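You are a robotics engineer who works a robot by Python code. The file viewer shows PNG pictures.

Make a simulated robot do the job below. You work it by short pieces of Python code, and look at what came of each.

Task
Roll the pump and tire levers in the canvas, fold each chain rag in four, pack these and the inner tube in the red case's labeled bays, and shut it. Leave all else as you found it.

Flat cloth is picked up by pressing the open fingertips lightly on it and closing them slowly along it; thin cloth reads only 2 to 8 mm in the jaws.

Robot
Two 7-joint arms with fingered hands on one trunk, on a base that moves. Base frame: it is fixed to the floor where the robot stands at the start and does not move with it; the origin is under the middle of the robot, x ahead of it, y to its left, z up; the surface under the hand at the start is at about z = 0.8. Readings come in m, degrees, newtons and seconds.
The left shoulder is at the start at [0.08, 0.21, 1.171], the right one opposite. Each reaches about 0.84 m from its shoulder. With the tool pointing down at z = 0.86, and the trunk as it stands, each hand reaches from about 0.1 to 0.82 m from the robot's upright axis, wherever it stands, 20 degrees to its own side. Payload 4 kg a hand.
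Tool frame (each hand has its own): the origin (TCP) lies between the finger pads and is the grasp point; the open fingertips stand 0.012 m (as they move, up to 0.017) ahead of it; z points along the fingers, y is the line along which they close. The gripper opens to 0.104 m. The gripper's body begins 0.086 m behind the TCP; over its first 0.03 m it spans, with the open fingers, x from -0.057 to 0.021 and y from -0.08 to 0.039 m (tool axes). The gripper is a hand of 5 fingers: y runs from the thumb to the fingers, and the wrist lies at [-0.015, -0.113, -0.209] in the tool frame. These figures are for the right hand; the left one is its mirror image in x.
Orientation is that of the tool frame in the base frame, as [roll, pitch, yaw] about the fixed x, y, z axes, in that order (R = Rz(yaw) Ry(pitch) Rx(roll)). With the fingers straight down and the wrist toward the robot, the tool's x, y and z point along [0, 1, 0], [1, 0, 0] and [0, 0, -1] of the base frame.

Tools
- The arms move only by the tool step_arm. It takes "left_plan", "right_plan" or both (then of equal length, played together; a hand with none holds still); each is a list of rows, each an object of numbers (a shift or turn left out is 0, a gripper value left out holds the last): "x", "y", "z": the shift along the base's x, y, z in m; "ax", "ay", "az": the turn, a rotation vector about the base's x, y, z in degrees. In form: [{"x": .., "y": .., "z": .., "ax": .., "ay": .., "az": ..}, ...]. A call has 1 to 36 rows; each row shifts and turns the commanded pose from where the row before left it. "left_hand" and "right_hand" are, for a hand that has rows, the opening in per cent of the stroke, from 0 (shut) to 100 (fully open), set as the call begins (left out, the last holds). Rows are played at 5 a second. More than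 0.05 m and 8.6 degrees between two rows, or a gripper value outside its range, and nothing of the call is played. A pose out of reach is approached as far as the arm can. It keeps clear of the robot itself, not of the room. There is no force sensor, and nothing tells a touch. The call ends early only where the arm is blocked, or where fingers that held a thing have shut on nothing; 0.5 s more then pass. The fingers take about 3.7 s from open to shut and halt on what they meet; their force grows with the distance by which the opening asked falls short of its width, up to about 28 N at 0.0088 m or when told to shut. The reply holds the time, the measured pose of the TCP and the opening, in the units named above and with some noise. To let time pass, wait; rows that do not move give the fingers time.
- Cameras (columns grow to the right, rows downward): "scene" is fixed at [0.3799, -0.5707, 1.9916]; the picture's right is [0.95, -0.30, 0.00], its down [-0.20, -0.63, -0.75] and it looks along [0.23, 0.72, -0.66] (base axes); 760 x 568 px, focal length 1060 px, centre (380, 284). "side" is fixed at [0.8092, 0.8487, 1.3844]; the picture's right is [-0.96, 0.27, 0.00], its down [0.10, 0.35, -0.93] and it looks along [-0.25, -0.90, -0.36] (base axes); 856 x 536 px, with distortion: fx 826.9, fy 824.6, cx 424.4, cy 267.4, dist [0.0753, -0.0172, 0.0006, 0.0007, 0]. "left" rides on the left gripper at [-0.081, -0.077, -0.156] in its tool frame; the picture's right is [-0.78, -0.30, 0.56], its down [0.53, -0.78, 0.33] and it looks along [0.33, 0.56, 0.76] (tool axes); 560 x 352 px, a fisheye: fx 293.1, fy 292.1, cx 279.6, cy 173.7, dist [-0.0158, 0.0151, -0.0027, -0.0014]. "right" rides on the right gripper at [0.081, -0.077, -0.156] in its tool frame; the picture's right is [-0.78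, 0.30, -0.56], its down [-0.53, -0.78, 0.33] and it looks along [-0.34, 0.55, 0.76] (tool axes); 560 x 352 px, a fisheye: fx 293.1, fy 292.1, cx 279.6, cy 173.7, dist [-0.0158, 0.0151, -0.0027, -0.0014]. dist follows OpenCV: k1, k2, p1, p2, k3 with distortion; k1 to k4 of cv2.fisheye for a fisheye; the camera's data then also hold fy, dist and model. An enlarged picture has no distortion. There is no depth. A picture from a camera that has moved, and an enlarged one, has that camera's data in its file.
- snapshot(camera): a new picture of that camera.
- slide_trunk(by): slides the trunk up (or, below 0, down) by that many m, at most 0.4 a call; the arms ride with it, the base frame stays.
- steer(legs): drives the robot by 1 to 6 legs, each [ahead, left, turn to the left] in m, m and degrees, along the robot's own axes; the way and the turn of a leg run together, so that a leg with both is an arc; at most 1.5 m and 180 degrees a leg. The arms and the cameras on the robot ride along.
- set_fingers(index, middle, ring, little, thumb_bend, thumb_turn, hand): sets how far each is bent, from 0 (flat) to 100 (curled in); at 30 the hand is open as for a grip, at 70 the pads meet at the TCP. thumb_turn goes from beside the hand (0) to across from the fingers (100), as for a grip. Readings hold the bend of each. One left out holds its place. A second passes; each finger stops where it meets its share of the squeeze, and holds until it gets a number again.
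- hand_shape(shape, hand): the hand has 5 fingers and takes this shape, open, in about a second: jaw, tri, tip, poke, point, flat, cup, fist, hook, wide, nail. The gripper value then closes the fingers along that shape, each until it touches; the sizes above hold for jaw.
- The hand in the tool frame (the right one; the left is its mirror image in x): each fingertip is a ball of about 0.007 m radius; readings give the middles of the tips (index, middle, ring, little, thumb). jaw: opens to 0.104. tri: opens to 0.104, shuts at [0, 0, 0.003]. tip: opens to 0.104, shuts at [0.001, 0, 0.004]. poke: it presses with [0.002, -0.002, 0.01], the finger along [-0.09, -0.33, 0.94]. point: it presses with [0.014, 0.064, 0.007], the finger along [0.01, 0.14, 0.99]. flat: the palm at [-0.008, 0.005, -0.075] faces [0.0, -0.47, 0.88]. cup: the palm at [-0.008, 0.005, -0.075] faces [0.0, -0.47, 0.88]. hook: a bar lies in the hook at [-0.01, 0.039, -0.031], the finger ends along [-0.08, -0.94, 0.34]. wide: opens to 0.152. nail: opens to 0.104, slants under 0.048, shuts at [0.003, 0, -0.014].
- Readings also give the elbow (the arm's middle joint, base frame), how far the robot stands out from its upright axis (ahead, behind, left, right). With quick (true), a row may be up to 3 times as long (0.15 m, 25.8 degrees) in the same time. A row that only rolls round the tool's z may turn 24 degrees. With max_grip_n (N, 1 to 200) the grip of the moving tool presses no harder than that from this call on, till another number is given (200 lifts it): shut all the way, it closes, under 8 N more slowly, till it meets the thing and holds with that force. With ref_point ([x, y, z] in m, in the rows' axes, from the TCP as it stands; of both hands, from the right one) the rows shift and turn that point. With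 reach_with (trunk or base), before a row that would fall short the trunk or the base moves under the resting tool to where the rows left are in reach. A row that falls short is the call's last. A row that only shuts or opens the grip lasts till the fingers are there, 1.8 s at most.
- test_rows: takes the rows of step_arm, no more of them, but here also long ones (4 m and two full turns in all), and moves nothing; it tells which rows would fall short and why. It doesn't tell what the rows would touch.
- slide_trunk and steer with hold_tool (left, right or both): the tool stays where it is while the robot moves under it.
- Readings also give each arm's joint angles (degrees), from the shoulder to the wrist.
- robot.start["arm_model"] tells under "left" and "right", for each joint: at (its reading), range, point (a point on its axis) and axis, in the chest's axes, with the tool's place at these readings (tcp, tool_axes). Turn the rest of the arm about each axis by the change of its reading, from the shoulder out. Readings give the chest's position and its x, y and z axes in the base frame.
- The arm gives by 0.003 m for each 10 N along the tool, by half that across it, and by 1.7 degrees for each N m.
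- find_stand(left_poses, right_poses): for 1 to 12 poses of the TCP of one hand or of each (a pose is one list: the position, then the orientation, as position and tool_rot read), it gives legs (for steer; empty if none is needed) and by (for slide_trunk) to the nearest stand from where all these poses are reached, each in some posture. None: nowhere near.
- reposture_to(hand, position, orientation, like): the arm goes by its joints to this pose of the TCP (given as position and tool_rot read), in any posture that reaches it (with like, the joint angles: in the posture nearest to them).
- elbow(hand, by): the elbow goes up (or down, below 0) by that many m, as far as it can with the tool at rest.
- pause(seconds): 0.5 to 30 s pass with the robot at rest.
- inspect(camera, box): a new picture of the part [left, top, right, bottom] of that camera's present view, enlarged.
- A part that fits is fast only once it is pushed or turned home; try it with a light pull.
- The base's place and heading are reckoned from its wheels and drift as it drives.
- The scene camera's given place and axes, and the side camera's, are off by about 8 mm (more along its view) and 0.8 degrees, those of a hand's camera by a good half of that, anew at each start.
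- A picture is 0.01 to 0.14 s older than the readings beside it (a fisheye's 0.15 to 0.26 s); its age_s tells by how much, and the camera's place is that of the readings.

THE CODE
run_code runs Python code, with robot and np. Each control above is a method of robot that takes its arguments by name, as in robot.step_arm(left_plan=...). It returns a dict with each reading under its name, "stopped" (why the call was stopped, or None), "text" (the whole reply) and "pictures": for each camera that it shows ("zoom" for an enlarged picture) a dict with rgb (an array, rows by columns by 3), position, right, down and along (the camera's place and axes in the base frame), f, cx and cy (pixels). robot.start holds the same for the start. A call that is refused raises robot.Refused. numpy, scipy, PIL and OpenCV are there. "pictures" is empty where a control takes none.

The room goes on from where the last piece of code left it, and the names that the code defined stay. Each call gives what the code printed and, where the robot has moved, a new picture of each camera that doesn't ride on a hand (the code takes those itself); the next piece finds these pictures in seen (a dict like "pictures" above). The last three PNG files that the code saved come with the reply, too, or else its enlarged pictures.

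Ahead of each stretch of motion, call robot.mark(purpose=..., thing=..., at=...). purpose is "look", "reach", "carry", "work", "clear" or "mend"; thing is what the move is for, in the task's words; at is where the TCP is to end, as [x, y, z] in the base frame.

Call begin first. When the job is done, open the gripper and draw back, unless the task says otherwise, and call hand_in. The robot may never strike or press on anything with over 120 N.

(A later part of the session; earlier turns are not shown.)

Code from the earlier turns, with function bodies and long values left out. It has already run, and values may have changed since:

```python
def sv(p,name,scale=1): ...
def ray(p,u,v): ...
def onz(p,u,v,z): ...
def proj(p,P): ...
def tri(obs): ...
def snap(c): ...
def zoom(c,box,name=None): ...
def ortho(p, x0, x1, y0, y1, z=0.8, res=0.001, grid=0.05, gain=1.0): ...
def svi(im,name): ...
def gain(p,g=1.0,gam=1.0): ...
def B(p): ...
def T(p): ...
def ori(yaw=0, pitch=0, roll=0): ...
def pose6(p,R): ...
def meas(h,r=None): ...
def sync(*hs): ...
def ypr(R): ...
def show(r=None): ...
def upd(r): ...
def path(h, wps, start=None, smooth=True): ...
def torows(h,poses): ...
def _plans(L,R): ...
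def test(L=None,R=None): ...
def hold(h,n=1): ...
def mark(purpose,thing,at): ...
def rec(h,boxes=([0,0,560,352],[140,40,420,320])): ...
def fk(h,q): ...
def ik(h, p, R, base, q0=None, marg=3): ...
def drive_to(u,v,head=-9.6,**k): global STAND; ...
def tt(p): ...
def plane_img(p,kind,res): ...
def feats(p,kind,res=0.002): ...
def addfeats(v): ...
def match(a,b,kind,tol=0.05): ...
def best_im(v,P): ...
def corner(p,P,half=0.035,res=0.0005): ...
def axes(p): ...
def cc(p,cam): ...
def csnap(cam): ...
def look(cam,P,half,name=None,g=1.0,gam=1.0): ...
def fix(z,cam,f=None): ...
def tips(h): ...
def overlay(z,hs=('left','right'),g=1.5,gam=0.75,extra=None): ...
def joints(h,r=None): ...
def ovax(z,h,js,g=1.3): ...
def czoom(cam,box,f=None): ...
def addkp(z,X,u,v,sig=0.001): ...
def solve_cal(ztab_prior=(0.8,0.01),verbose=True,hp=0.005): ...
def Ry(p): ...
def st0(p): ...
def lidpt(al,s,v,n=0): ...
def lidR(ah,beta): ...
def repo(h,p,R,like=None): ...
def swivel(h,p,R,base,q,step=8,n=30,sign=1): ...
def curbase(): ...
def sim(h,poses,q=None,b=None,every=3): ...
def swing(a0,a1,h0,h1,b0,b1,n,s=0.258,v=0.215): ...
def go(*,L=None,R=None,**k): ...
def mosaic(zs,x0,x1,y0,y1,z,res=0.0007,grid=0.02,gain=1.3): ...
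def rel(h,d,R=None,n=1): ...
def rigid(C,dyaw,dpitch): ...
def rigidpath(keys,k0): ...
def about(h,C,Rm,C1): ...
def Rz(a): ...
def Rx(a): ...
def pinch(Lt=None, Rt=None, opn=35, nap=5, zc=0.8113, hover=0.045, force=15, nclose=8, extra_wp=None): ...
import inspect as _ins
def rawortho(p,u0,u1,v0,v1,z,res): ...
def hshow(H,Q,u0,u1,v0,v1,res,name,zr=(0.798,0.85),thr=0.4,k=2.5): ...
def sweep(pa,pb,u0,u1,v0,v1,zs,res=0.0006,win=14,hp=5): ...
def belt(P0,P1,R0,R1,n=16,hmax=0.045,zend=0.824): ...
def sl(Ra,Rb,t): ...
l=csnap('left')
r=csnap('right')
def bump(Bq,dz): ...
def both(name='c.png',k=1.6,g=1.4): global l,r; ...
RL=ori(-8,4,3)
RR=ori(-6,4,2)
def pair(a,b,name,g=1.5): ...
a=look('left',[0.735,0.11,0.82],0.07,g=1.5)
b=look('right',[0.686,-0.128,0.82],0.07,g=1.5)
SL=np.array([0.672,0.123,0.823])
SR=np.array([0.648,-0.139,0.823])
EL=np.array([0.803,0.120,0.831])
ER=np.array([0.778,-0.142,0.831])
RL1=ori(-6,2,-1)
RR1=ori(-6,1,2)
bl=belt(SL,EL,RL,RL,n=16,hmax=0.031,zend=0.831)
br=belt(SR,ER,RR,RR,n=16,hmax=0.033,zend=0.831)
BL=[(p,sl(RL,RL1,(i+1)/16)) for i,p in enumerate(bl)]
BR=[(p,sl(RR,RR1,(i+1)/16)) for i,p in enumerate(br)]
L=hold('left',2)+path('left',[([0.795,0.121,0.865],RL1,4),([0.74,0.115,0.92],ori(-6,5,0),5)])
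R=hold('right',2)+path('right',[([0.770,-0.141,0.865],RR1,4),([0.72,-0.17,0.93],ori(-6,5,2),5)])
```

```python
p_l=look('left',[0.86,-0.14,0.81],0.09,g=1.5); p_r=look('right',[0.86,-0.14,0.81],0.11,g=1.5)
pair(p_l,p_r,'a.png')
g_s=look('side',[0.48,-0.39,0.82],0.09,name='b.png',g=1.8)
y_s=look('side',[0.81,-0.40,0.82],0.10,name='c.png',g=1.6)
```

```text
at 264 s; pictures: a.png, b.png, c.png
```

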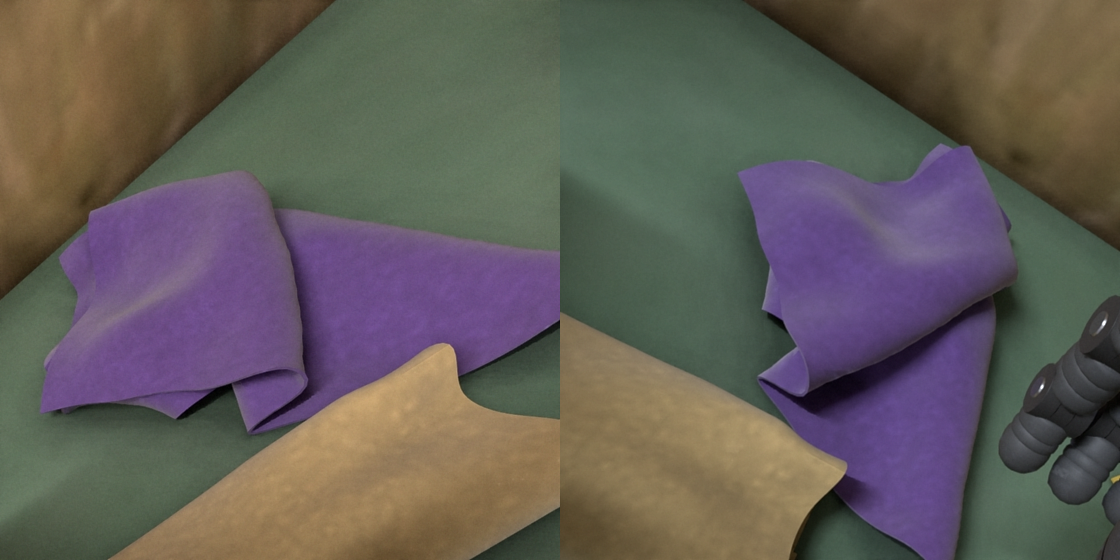

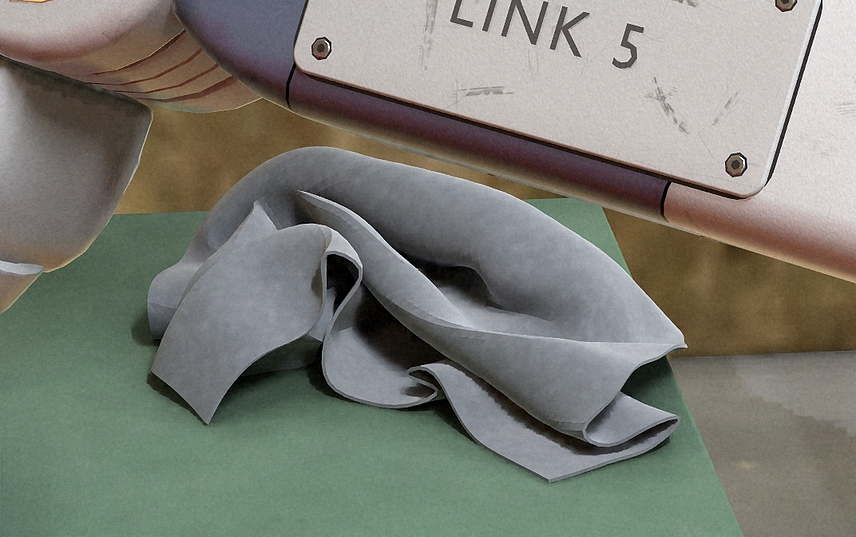

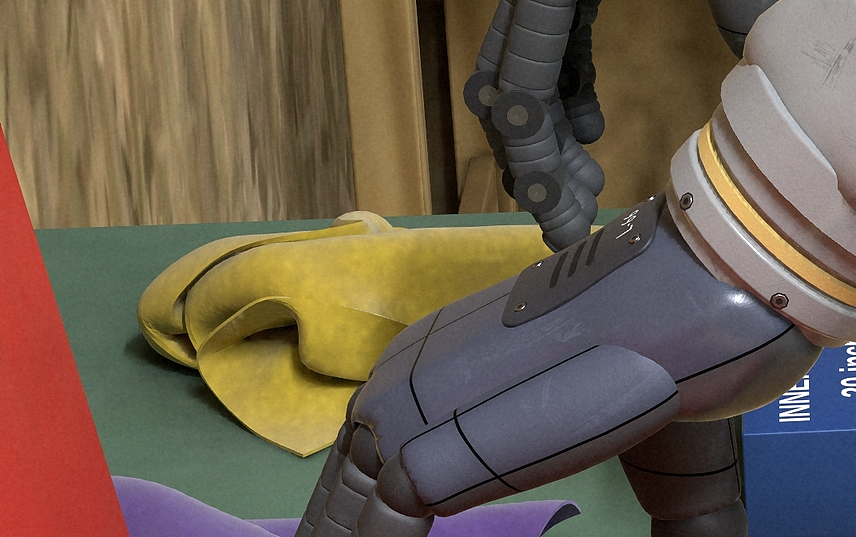

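```python
for px in [(207,423),(550,482),(150,372),(678,418),(686,346)]:
    print(px,np.round(onz(g_s,*px,0.802),3))
print('yellow',np.round(onz(y_s,303,457,0.802),3))
# purple by triangulation
for a_,b_ in [((41,413),(739-560,172)),((248,434),(758-560,378)),((178,418),(763-560,308)),((90,211),(968-560,146)),((303,385),(806-560,395))]:
    print(tri([(p_l,*a_),(p_r,*b_)]))
pt_r=look('right',[0.77,-0.19,0.81],0.05,g=1.5); pt_l=look('left',[0.77,-0.19,0.81],0.05,g=1.5)
pair(pt_l,pt_r,'a.png')
```

```text
(207, 423) [ 0.561 -0.312  0.802]
(550, 482) [ 0.459 -0.257  0.802]
(150, 372) [ 0.576 -0.354  0.802]
(678, 418) [ 0.411 -0.3    0.802]
(686, 346) [ 0.398 -0.357  0.802]
yellow [ 0.843 -0.28   0.802]
(array([ 0.8896, -0.0689,  0.8088]), array([0.0005, 0.0005]))
(array([ 0.8061, -0.1122,  0.7996]), array([0.0003, 0.0003]))
(array([ 0.8341, -0.1021,  0.804 ]), array([0.0008, 0.0008]))
(array([ 0.9496, -0.1517,  0.842 ]), array([0.0001, 0.0001]))
(array([ 0.7989, -0.1295,  0.8155]), array([0., 0.]))
at 264 s; pictures: a.png
```

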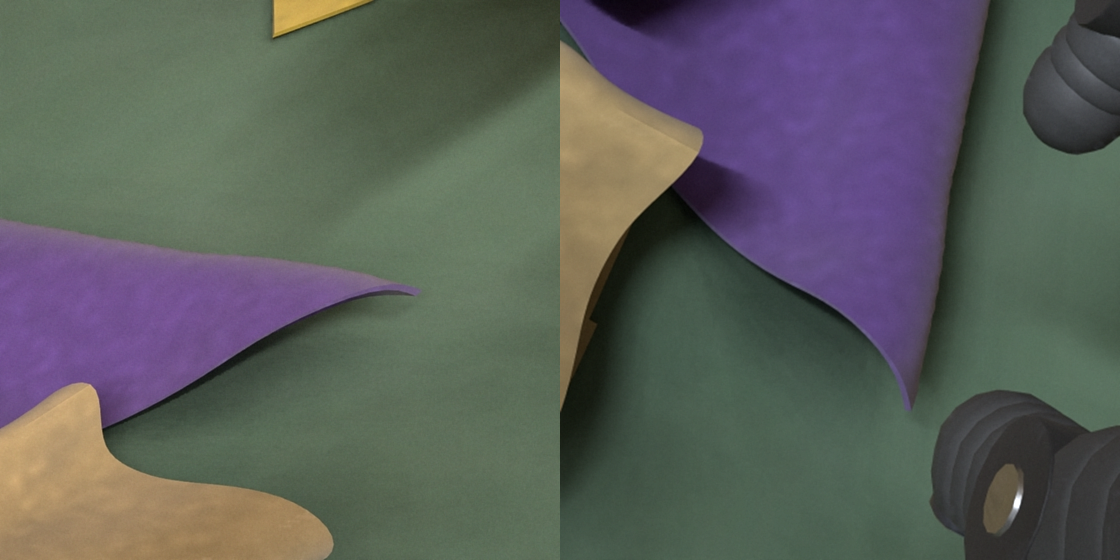

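```python
print(tri([(pt_l,418,291),(pt_r,349,410)]))
a=look('left',[0.885,-0.085,0.808],0.04,g=1.5); b=look('right',[0.885,-0.085,0.808],0.04,g=1.5)
pair(a,b,'a.png',g=2.0)
svi(np.hstack([ortho(p_l,0.74,1.0,-0.24,-0.04,z=0.81,res=0.0004,grid=0.02,gain=1.8),ortho(p_r,0.74,1.0,-0.24,-0.04,z=0.81,res=0.0004,grid=0.02,gain=1.8)]),'b.png')
zs=np.arange(0.798,0.86,0.001)
H1,Q1=sweep(p_l,p_r,0.74,1.0,-0.24,-0.04,zs)
hshow(H1,Q1,0.74,1.0,-0.24,-0.04,0.0006,'c.png',zr=(0.8,0.85),thr=0.3,k=1.8)
```

```text
(array([ 0.7463, -0.2063,  0.8138]), array([0.0002, 0.0002]))
at 264 s; pictures: a.png, b.png, c.png
```

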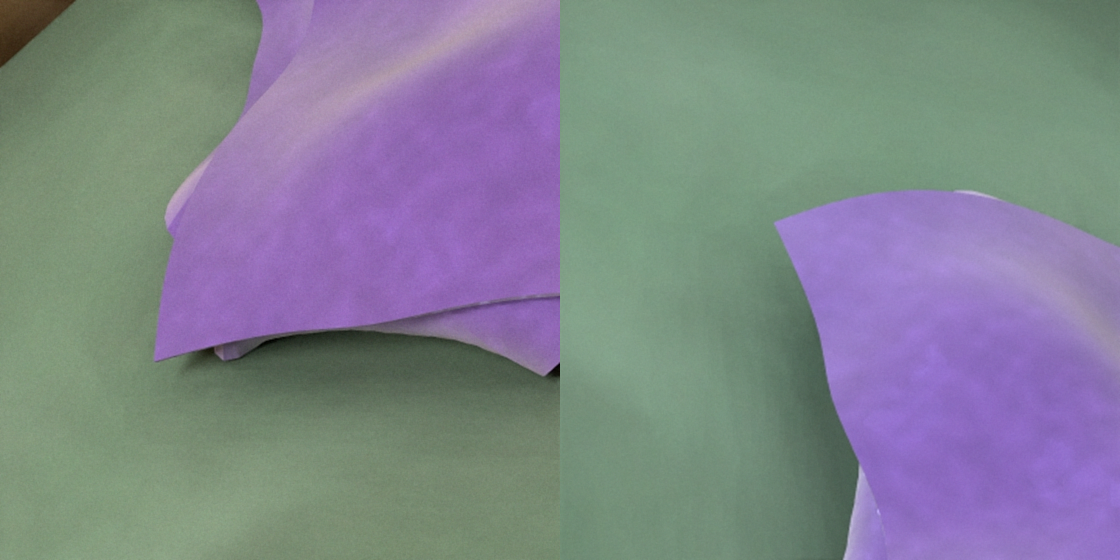

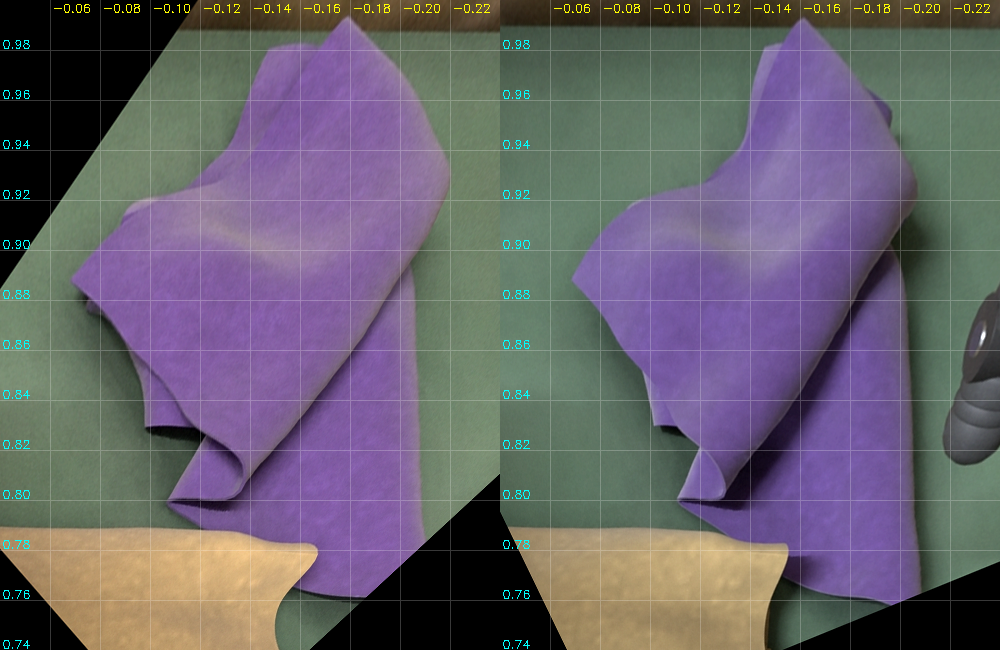

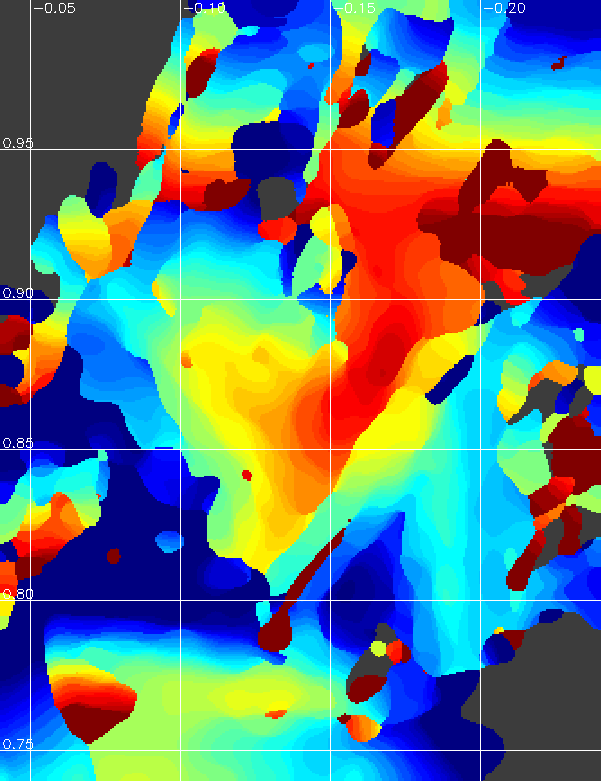

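```python
RR=ori(0,3,2)
PR=np.array([0.759,-0.198,0.8112])
mark('reach','purple chain rag',PR)
R=path('right',[(PR+[0,0,0.04],RR,6),(PR,RR,4)])
L=path('left',[([0.61,0.12,0.96],ori(-25,20,-10),10)])
go(L=L,R=R,rh=32,lh=45,max_grip_n=20)
a=look('right',[0.762,-0.195,0.812],0.05,g=1.5); b=look('side',[0.762,-0.195,0.815],0.05,g=1.5,name='b.png')
svi(np.clip(a['rgb']*1.6,0,255).astype(np.uint8),'a.png')
```

```text
t 266.1 stopped None base [0.0588, -0.0017, -9.9] chest z 1.1728
  left [0.6102 0.1211 0.9597] [-25.2  20.1  -9.8] err [ 0.2  1.1 -0.3] gap 0.0462 jaw q [57.2, 66.9, -85.4, 105.5, 51.4, -44.5, 31.7] elb [0.27 0.46 1.05]
  right [ 0.7593 -0.1982  0.8129] [0.3 3.1 2. ] err [ 0.3 -0.2  1.7] gap 0.0344 jaw q [28.4, 63.1, -74.5, 52.6, 43.1, -47.6, 29.1] elb [ 0.36 -0.35  1.03]
at 266 s; pictures: scene, side, b.png, a.png
```

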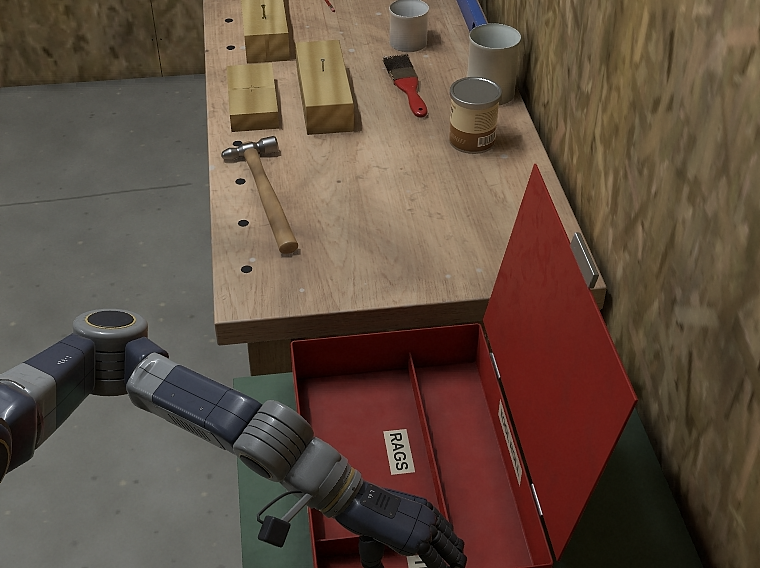

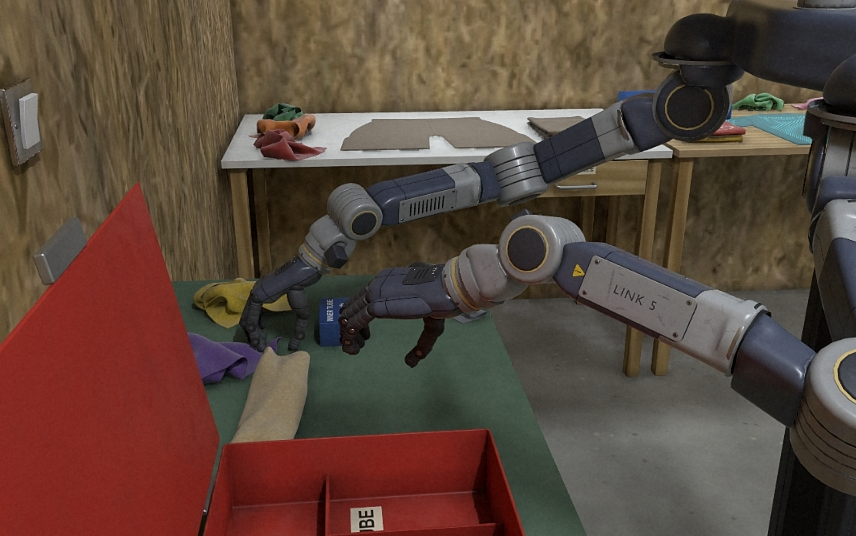

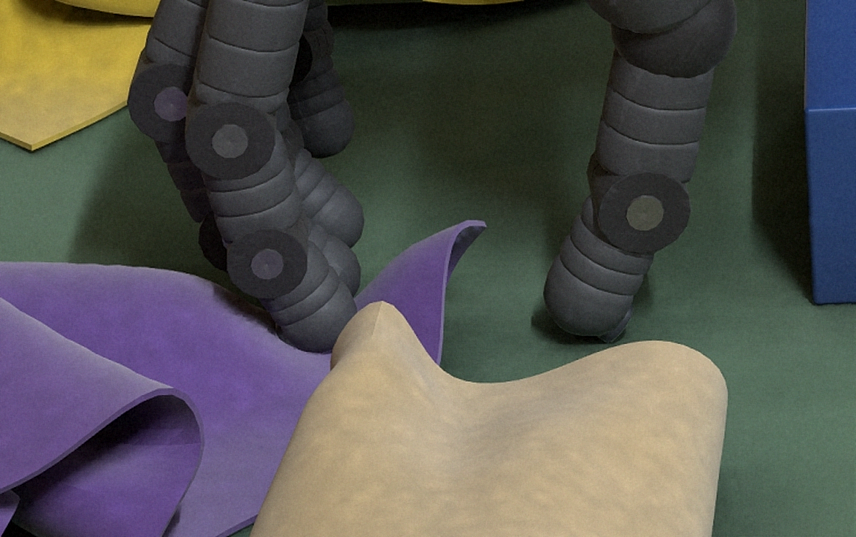

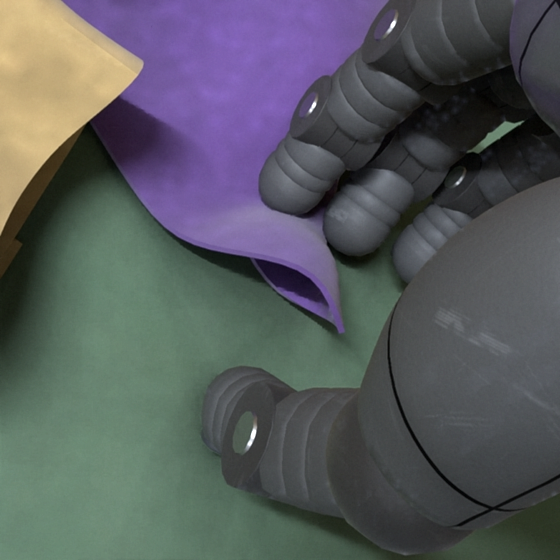

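```python
go(R=hold('right',9),rh=0,max_grip_n=7.5)
mark('carry','purple chain rag',[0.63,-0.08,1.19])
R=path('right',[([0.765,-0.215,0.85],ori(0,3,2),4),([0.78,-0.215,0.92],ori(0,10,2),4)])
go(R=R,rh=0,max_grip_n=20)
b=look('side',[0.80,-0.19,0.86],0.10,g=1.5,name='b.png')
a=look('right',[0.78,-0.21,0.91],0.06,g=1.6,name='a.png')
```

```text
t 269.8 stopped None base [0.0588, -0.0017, -9.9] chest z 1.1728
  left [0.6105 0.1214 0.9598] [-25.   20.   -9.8] err [ 0.5  1.4 -0.2] gap 0.0462 jaw q [57.2, 67.0, -85.3, 105.4, 51.4, -44.6, 31.7] elb [0.27 0.46 1.05]
  right [ 0.7601 -0.198   0.8136] [0.4 3.3 2. ] err [ 1.1 -0.   2.4] gap 0.0 jaw q [28.4, 63.1, -74.5, 52.7, 42.9, -47.4, 29.2] elb [ 0.36 -0.35  1.03]
t 271.7 stopped None base [0.0588, -0.0017, -9.9] chest z 1.1729
  left [0.6106 0.1212 0.9597] [-25.   20.   -9.8] err [ 0.6  1.2 -0.3] gap 0.0462 jaw q [57.2, 66.9, -85.4, 105.5, 51.4, -44.6, 31.7] elb [0.27 0.46 1.05]
  right [ 0.7804 -0.2155  0.9203] [0.1 9.9 1.9] err [ 0.4 -0.5  0.3] gap 0.0 jaw q [32.3, 70.6, -70.7, 60.5, 43.9, -52.8, 29.7] elb [ 0.36 -0.37  1.07]
at 273 s; pictures: scene, side, b.png, a.png
```

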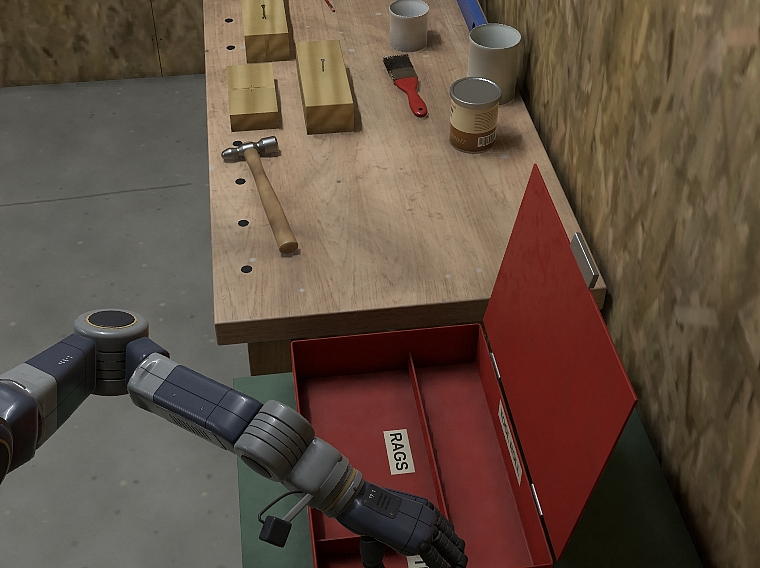

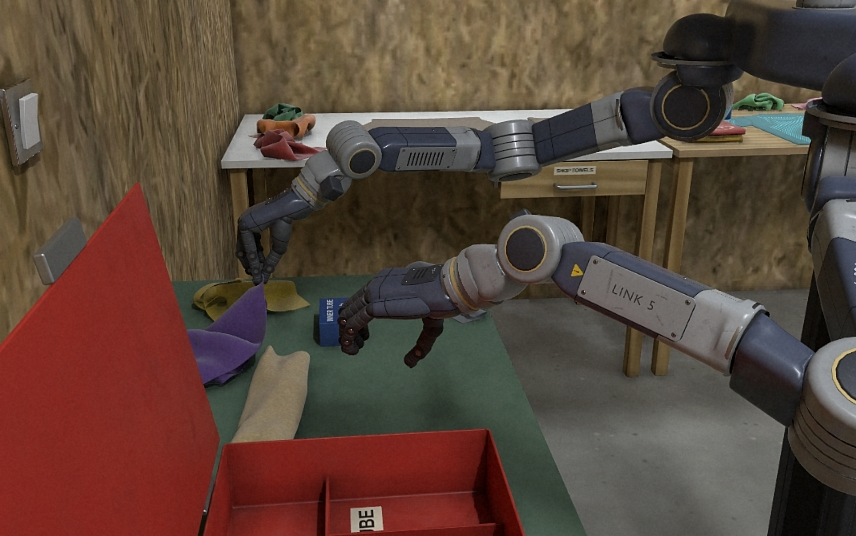

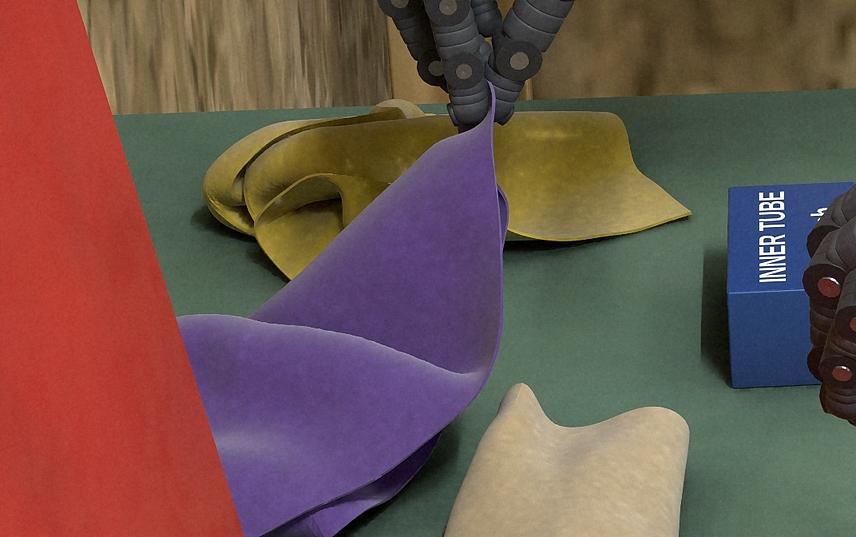

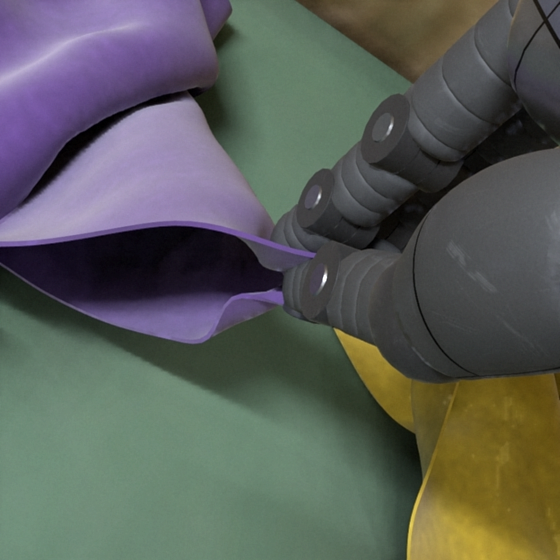

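```python
yr0=look('right',[0.80,-0.38,0.81],0.13,g=1.5); ys0=look('side',[0.80,-0.38,0.82],0.11,g=1.5)
R=path('right',[([0.80,-0.21,1.08],ori(5,28,2),7),([0.76,-0.18,1.19],ori(10,38,2),5),([0.64,-0.10,1.19],ori(10,35,0),8)])
print(sim('right',R)[-1] if False else '')
go(R=R+[R[-1]]*3)
b=look('side',[0.64,-0.10,1.0],0.20,g=1.5,name='b.png')
both('c.png',k=1.4)
```

```text
t 281.6 stopped None base [0.0588, -0.0017, -9.9] chest z 1.1733
  left [0.6107 0.1213 0.9597] [-25.   20.   -9.8] err [ 0.7  1.3 -0.3] gap 0.0462 jaw q [57.2, 66.9, -85.4, 105.4, 51.4, -44.6, 31.7] elb [0.27 0.46 1.05]
  right [ 0.6406 -0.101   1.1899] [10.4 34.9  0.2] err [ 0.6 -1.  -0.1] gap 0.0 jaw q [38.8, 87.3, -59.2, 107.4, 39.2, -74.5, 50.5] elb [ 0.36 -0.41  1.15]
at 282 s; pictures: scene, side, b.png, c.png
```

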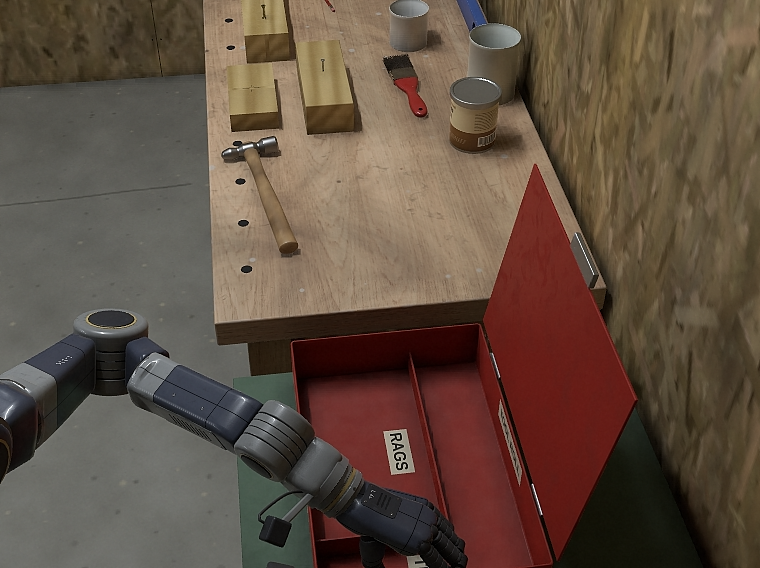

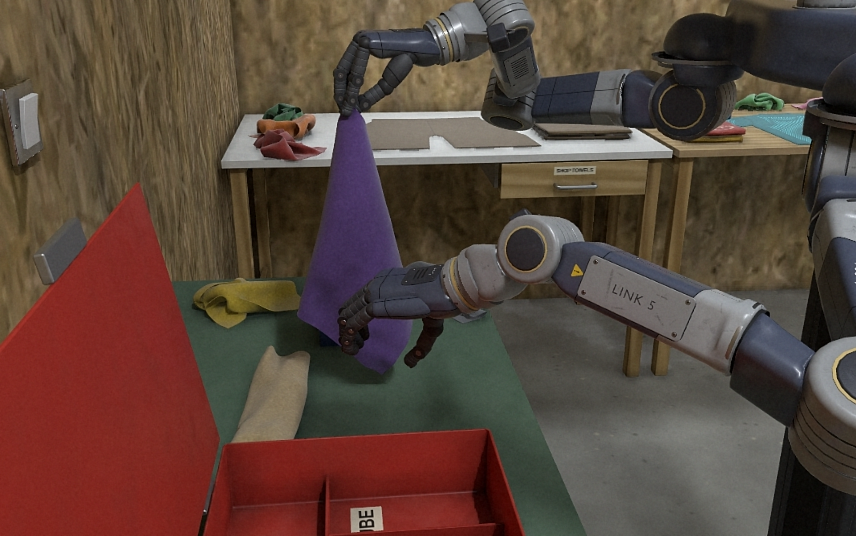

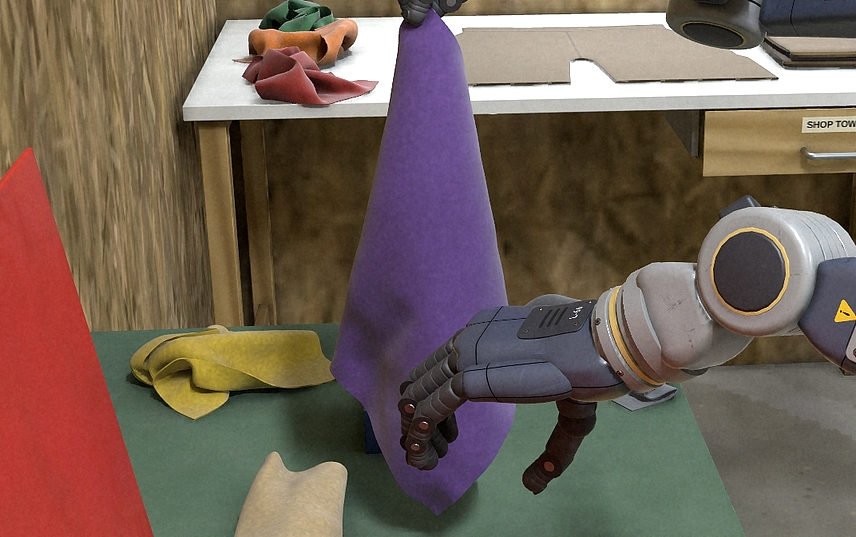

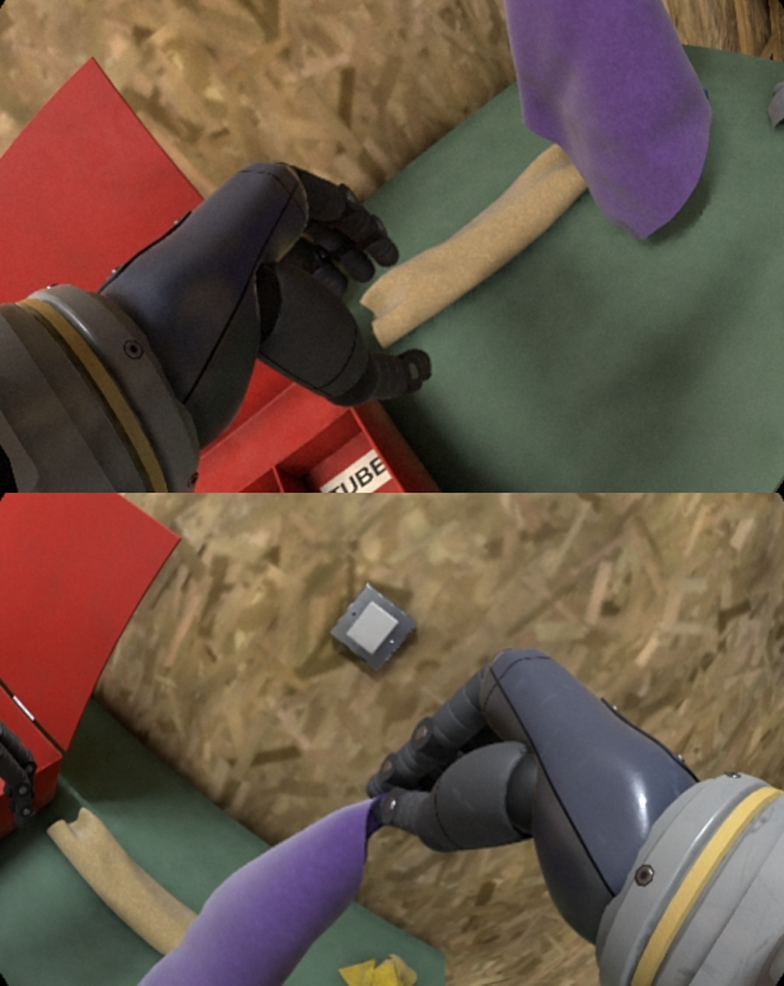

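```python
zs1=look('side',[0.64,-0.10,0.93],0.11,g=1.7,name='a.png')
zl1=look('left',[0.64,-0.10,0.93],0.12,g=1.7,name='b.png')
zr1=look('right',[0.64,-0.10,0.95],0.12,g=1.7,name='c.png')
```

```text
at 287 s; pictures: a.png, b.png, c.png
```

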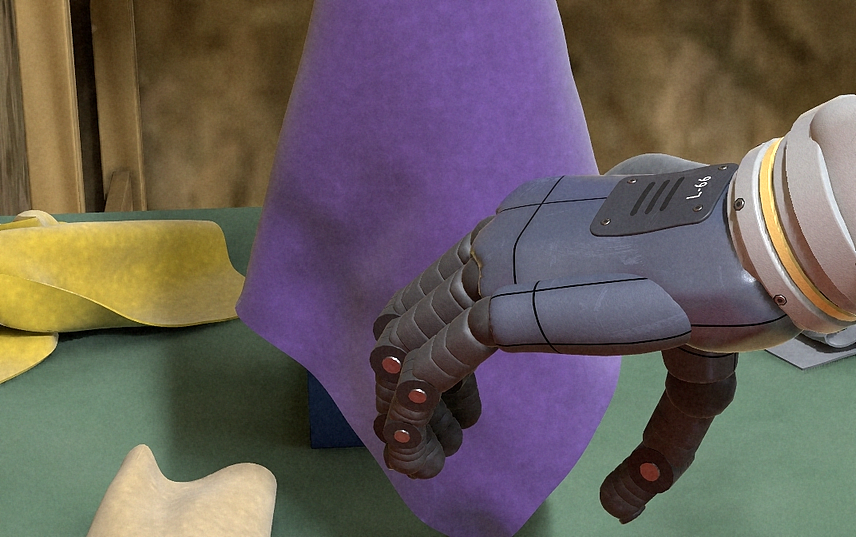

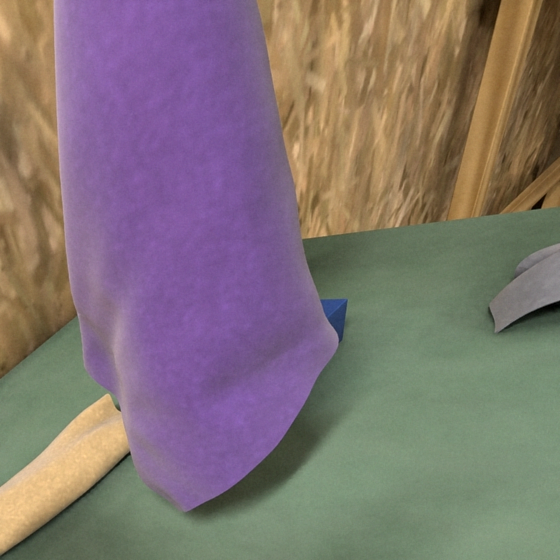

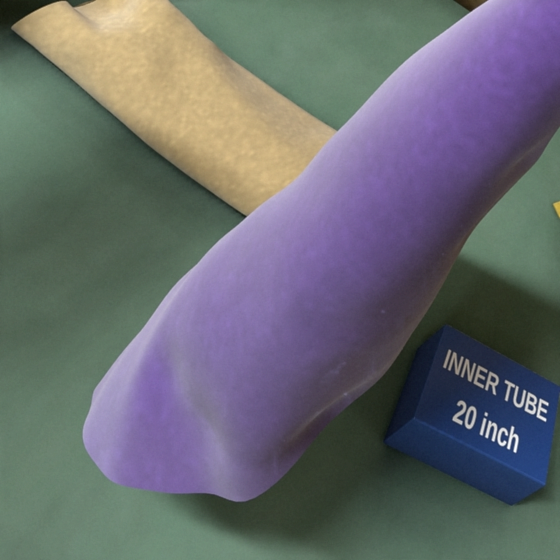

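```python
print('low corner',tri([(b,438,513),(zl1,187,511)]))
print('far fold',tri([(zs1,236,312),(zl1,85,368)]))
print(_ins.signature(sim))
for yaw,pit in [(100,30),(120,20),(140,10),(120,0),(-60,30),(-80,10)]:
    R=path('right',[([0.64,-0.08,1.19],ori(yaw/2+5,(35+pit)/2,0),9),([0.64,-0.06,1.19],ori(yaw,pit,0),9)])
    import io,contextlib
    with contextlib.redirect_stdout(io.StringIO()):
        t=test(None,R)
    print(yaw,pit,t['text'][:260].replace('\n',' | '))
```

```text
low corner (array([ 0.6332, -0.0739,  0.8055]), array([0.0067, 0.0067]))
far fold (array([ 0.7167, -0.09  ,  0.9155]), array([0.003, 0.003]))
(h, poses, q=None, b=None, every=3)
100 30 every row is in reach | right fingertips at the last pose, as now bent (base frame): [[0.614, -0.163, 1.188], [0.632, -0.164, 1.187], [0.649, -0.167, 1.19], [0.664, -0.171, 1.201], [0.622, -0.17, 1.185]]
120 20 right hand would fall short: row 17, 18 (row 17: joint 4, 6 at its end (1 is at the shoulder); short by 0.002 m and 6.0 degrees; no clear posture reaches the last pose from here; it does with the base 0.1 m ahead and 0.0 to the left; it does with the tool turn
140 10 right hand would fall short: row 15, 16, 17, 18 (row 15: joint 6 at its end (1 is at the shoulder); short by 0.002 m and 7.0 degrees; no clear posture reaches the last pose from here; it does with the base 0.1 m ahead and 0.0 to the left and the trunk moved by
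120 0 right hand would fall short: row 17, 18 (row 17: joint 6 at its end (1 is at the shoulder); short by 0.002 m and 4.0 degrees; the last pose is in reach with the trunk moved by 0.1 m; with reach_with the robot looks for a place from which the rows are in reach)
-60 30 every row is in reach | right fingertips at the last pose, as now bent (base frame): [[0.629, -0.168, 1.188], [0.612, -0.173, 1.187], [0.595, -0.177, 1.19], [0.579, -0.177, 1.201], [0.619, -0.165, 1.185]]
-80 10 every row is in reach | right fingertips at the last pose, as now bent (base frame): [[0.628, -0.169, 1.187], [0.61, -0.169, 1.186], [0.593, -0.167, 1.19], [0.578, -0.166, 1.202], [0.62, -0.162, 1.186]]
at 287 s; pictures: scene, side
```

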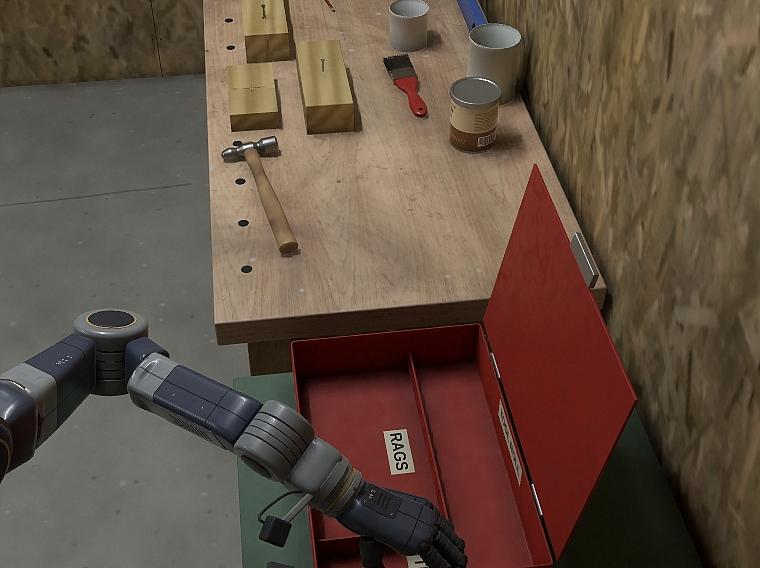

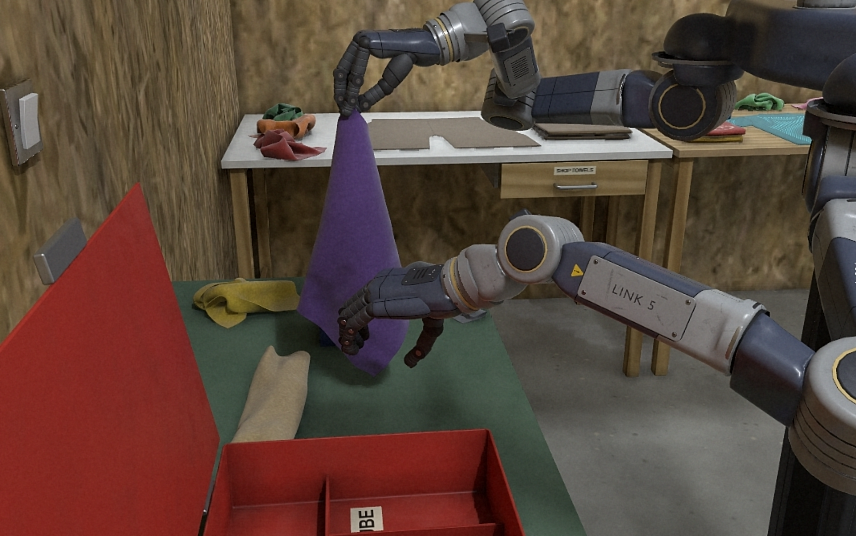

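```python
def qtest(L=None,R=None):
    with contextlib.redirect_stdout(io.StringIO()):
        t=test(L,R)
    s=t['text'].split('\n')
    print(' | '.join(x for x in s if 'fingertips' not in x)[:500])
R1=path('right',[([0.55,-0.15,1.205],ori(-30,28,0),8),([0.47,-0.19,1.205],ori(-65,20,0),8)])
L1=path('left',[([0.50,0.21,0.97],ori(-45,15,-5),16)])
R2=path('right',[([0.50,-0.16,1.165],ori(-65,20,0),4),([0.655,-0.005,0.975],ori(-60,15,0),14)],start=R1[-1],smooth=False)
qtest(L1+[L1[-1]]*len(R2),R1+R2)
sim('right',R1+R2,every=4); sim('left',L1,every=5)
```

```text
every row is in reach
   3 [ 0.594 -0.126  1.2  ] [  32.   96.  -60.  111.   36. -103.   68.] elb [ 0.38 -0.38  1.2 ] wr [ 0.38 -0.11  1.32]
   7 [ 0.55  -0.15   1.205] [  24.  102.  -61.  108.   38. -127.   80.] elb [ 0.39 -0.34  1.23] wr [ 0.37 -0.06  1.34]
   11 [ 0.509 -0.171  1.205] [  19.  104.  -60.  105.   40. -145.   90.] elb [ 0.4  -0.32  1.23] wr [ 0.37 -0.04  1.35]
   15 [ 0.47  -0.19   1.205] [  15.  102.  -58.  100.   40. -161.   99.] elb [ 0.41 -0.3   1.23] wr [ 0.38 -0.04  1.36]
   19 [ 0.5   -0.16   1.165] [  10.   97.  -64.   96.   36. -156.  103.] elb [ 0.42 -0.28  1.2 ] wr [ 0.41 -0.01  1.32]
   23 [ 0.544 -0.116  1.111] [   4.   91.  -70.   87.   32. -146.  107.] elb [ 0.43 -0.25  1.17] wr [0.45 0.03 1.27]
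   27 [ 0.589 -0.071  1.056] [  -3.   86.  -75.   74.   29. -135.  108.] elb [ 0.43 -0.21  1.15] wr [0.49 0.07 1.22]
   31 [ 0.633 -0.027  1.002] [ -11.   83.  -77.   56.   27. -122.  108.] elb [ 0.43 -0.17  1.13] wr [0.53 0.11 1.17]
   33 [ 0.655 -0.005  0.975] [ -17.   82.  -78.   44.   27. -115.  107.] elb [ 0.42 -0.14  1.13] wr [0.56 0.13 1.15]
   4 [0.576 0.148 0.963] [ 66.  71. -88. 109.  67. -42.  17.] elb [0.23 0.48 1.08] wr [0.44 0.27 1.12]
   9 [0.541 0.176 0.966] [ 75.  73. -89. 111.  83. -43.  -1.] elb [0.19 0.5  1.09] wr [0.42 0.31 1.13]
   14 [0.507 0.204 0.969] [ 82.  73. -87. 112.  95. -50. -18.] elb [0.16 0.5  1.09] wr [0.41 0.34 1.14]
   15 [0.5  0.21 0.97] [ 84.  73. -87. 113.  97. -51. -21.] elb [0.15 0.5  1.09] wr [0.4  0.35 1.14]
at 287 s; pictures: scene, side
```

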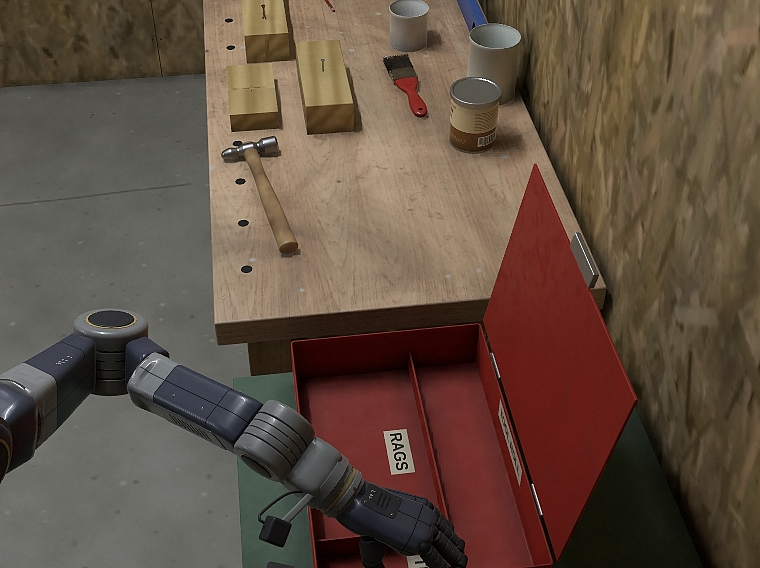

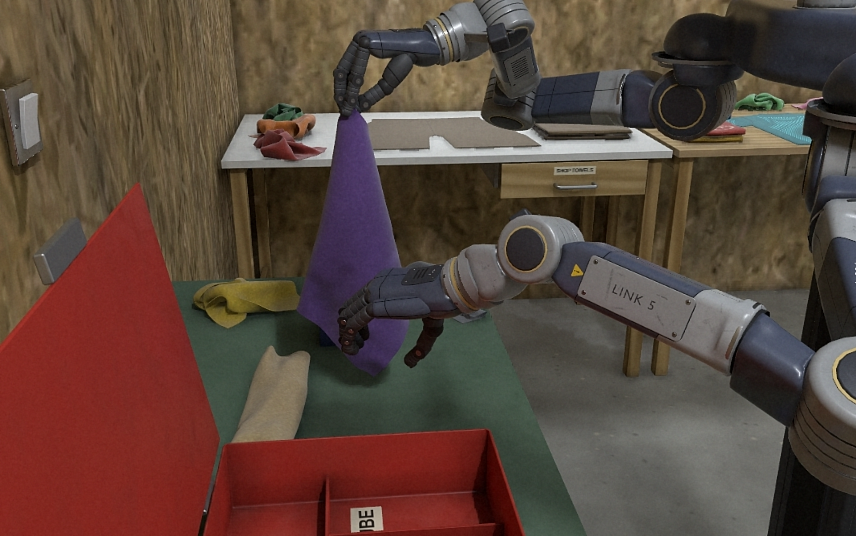

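```python
mark('carry','purple chain rag',[0.47,-0.19,1.205])
go(L=L1+[L1[-1]]*3,R=R1+[R1[-1]]*3)
zs1=look('side',[0.47,-0.19,1.0],0.21,g=1.5,name='a.png')
zl1=look('left',[0.47,-0.19,0.95],0.18,g=1.7,name='b.png')
```

```text
t 293.8 stopped None base [0.0588, -0.0017, -9.9] chest z 1.1727
  left [0.5008 0.2116 0.969 ] [-45.   15.3  -5. ] err [ 0.8  1.6 -1. ] gap 0.0462 jaw q [83.4, 73.4, -86.4, 112.9, 97.1, -51.0, -20.6] elb [0.15 0.5  1.09]
  right [ 0.47   -0.1911  1.2047] [-64.6  20.1  -0.3] err [-0.  -1.1 -0.3] gap 0.0 jaw q [-59.0, 77.9, 26.4, 101.3, -112.9, -100.4, 13.7] elb [0.28 0.05 1.09]
at 294 s; pictures: scene, side, a.png, b.png
```

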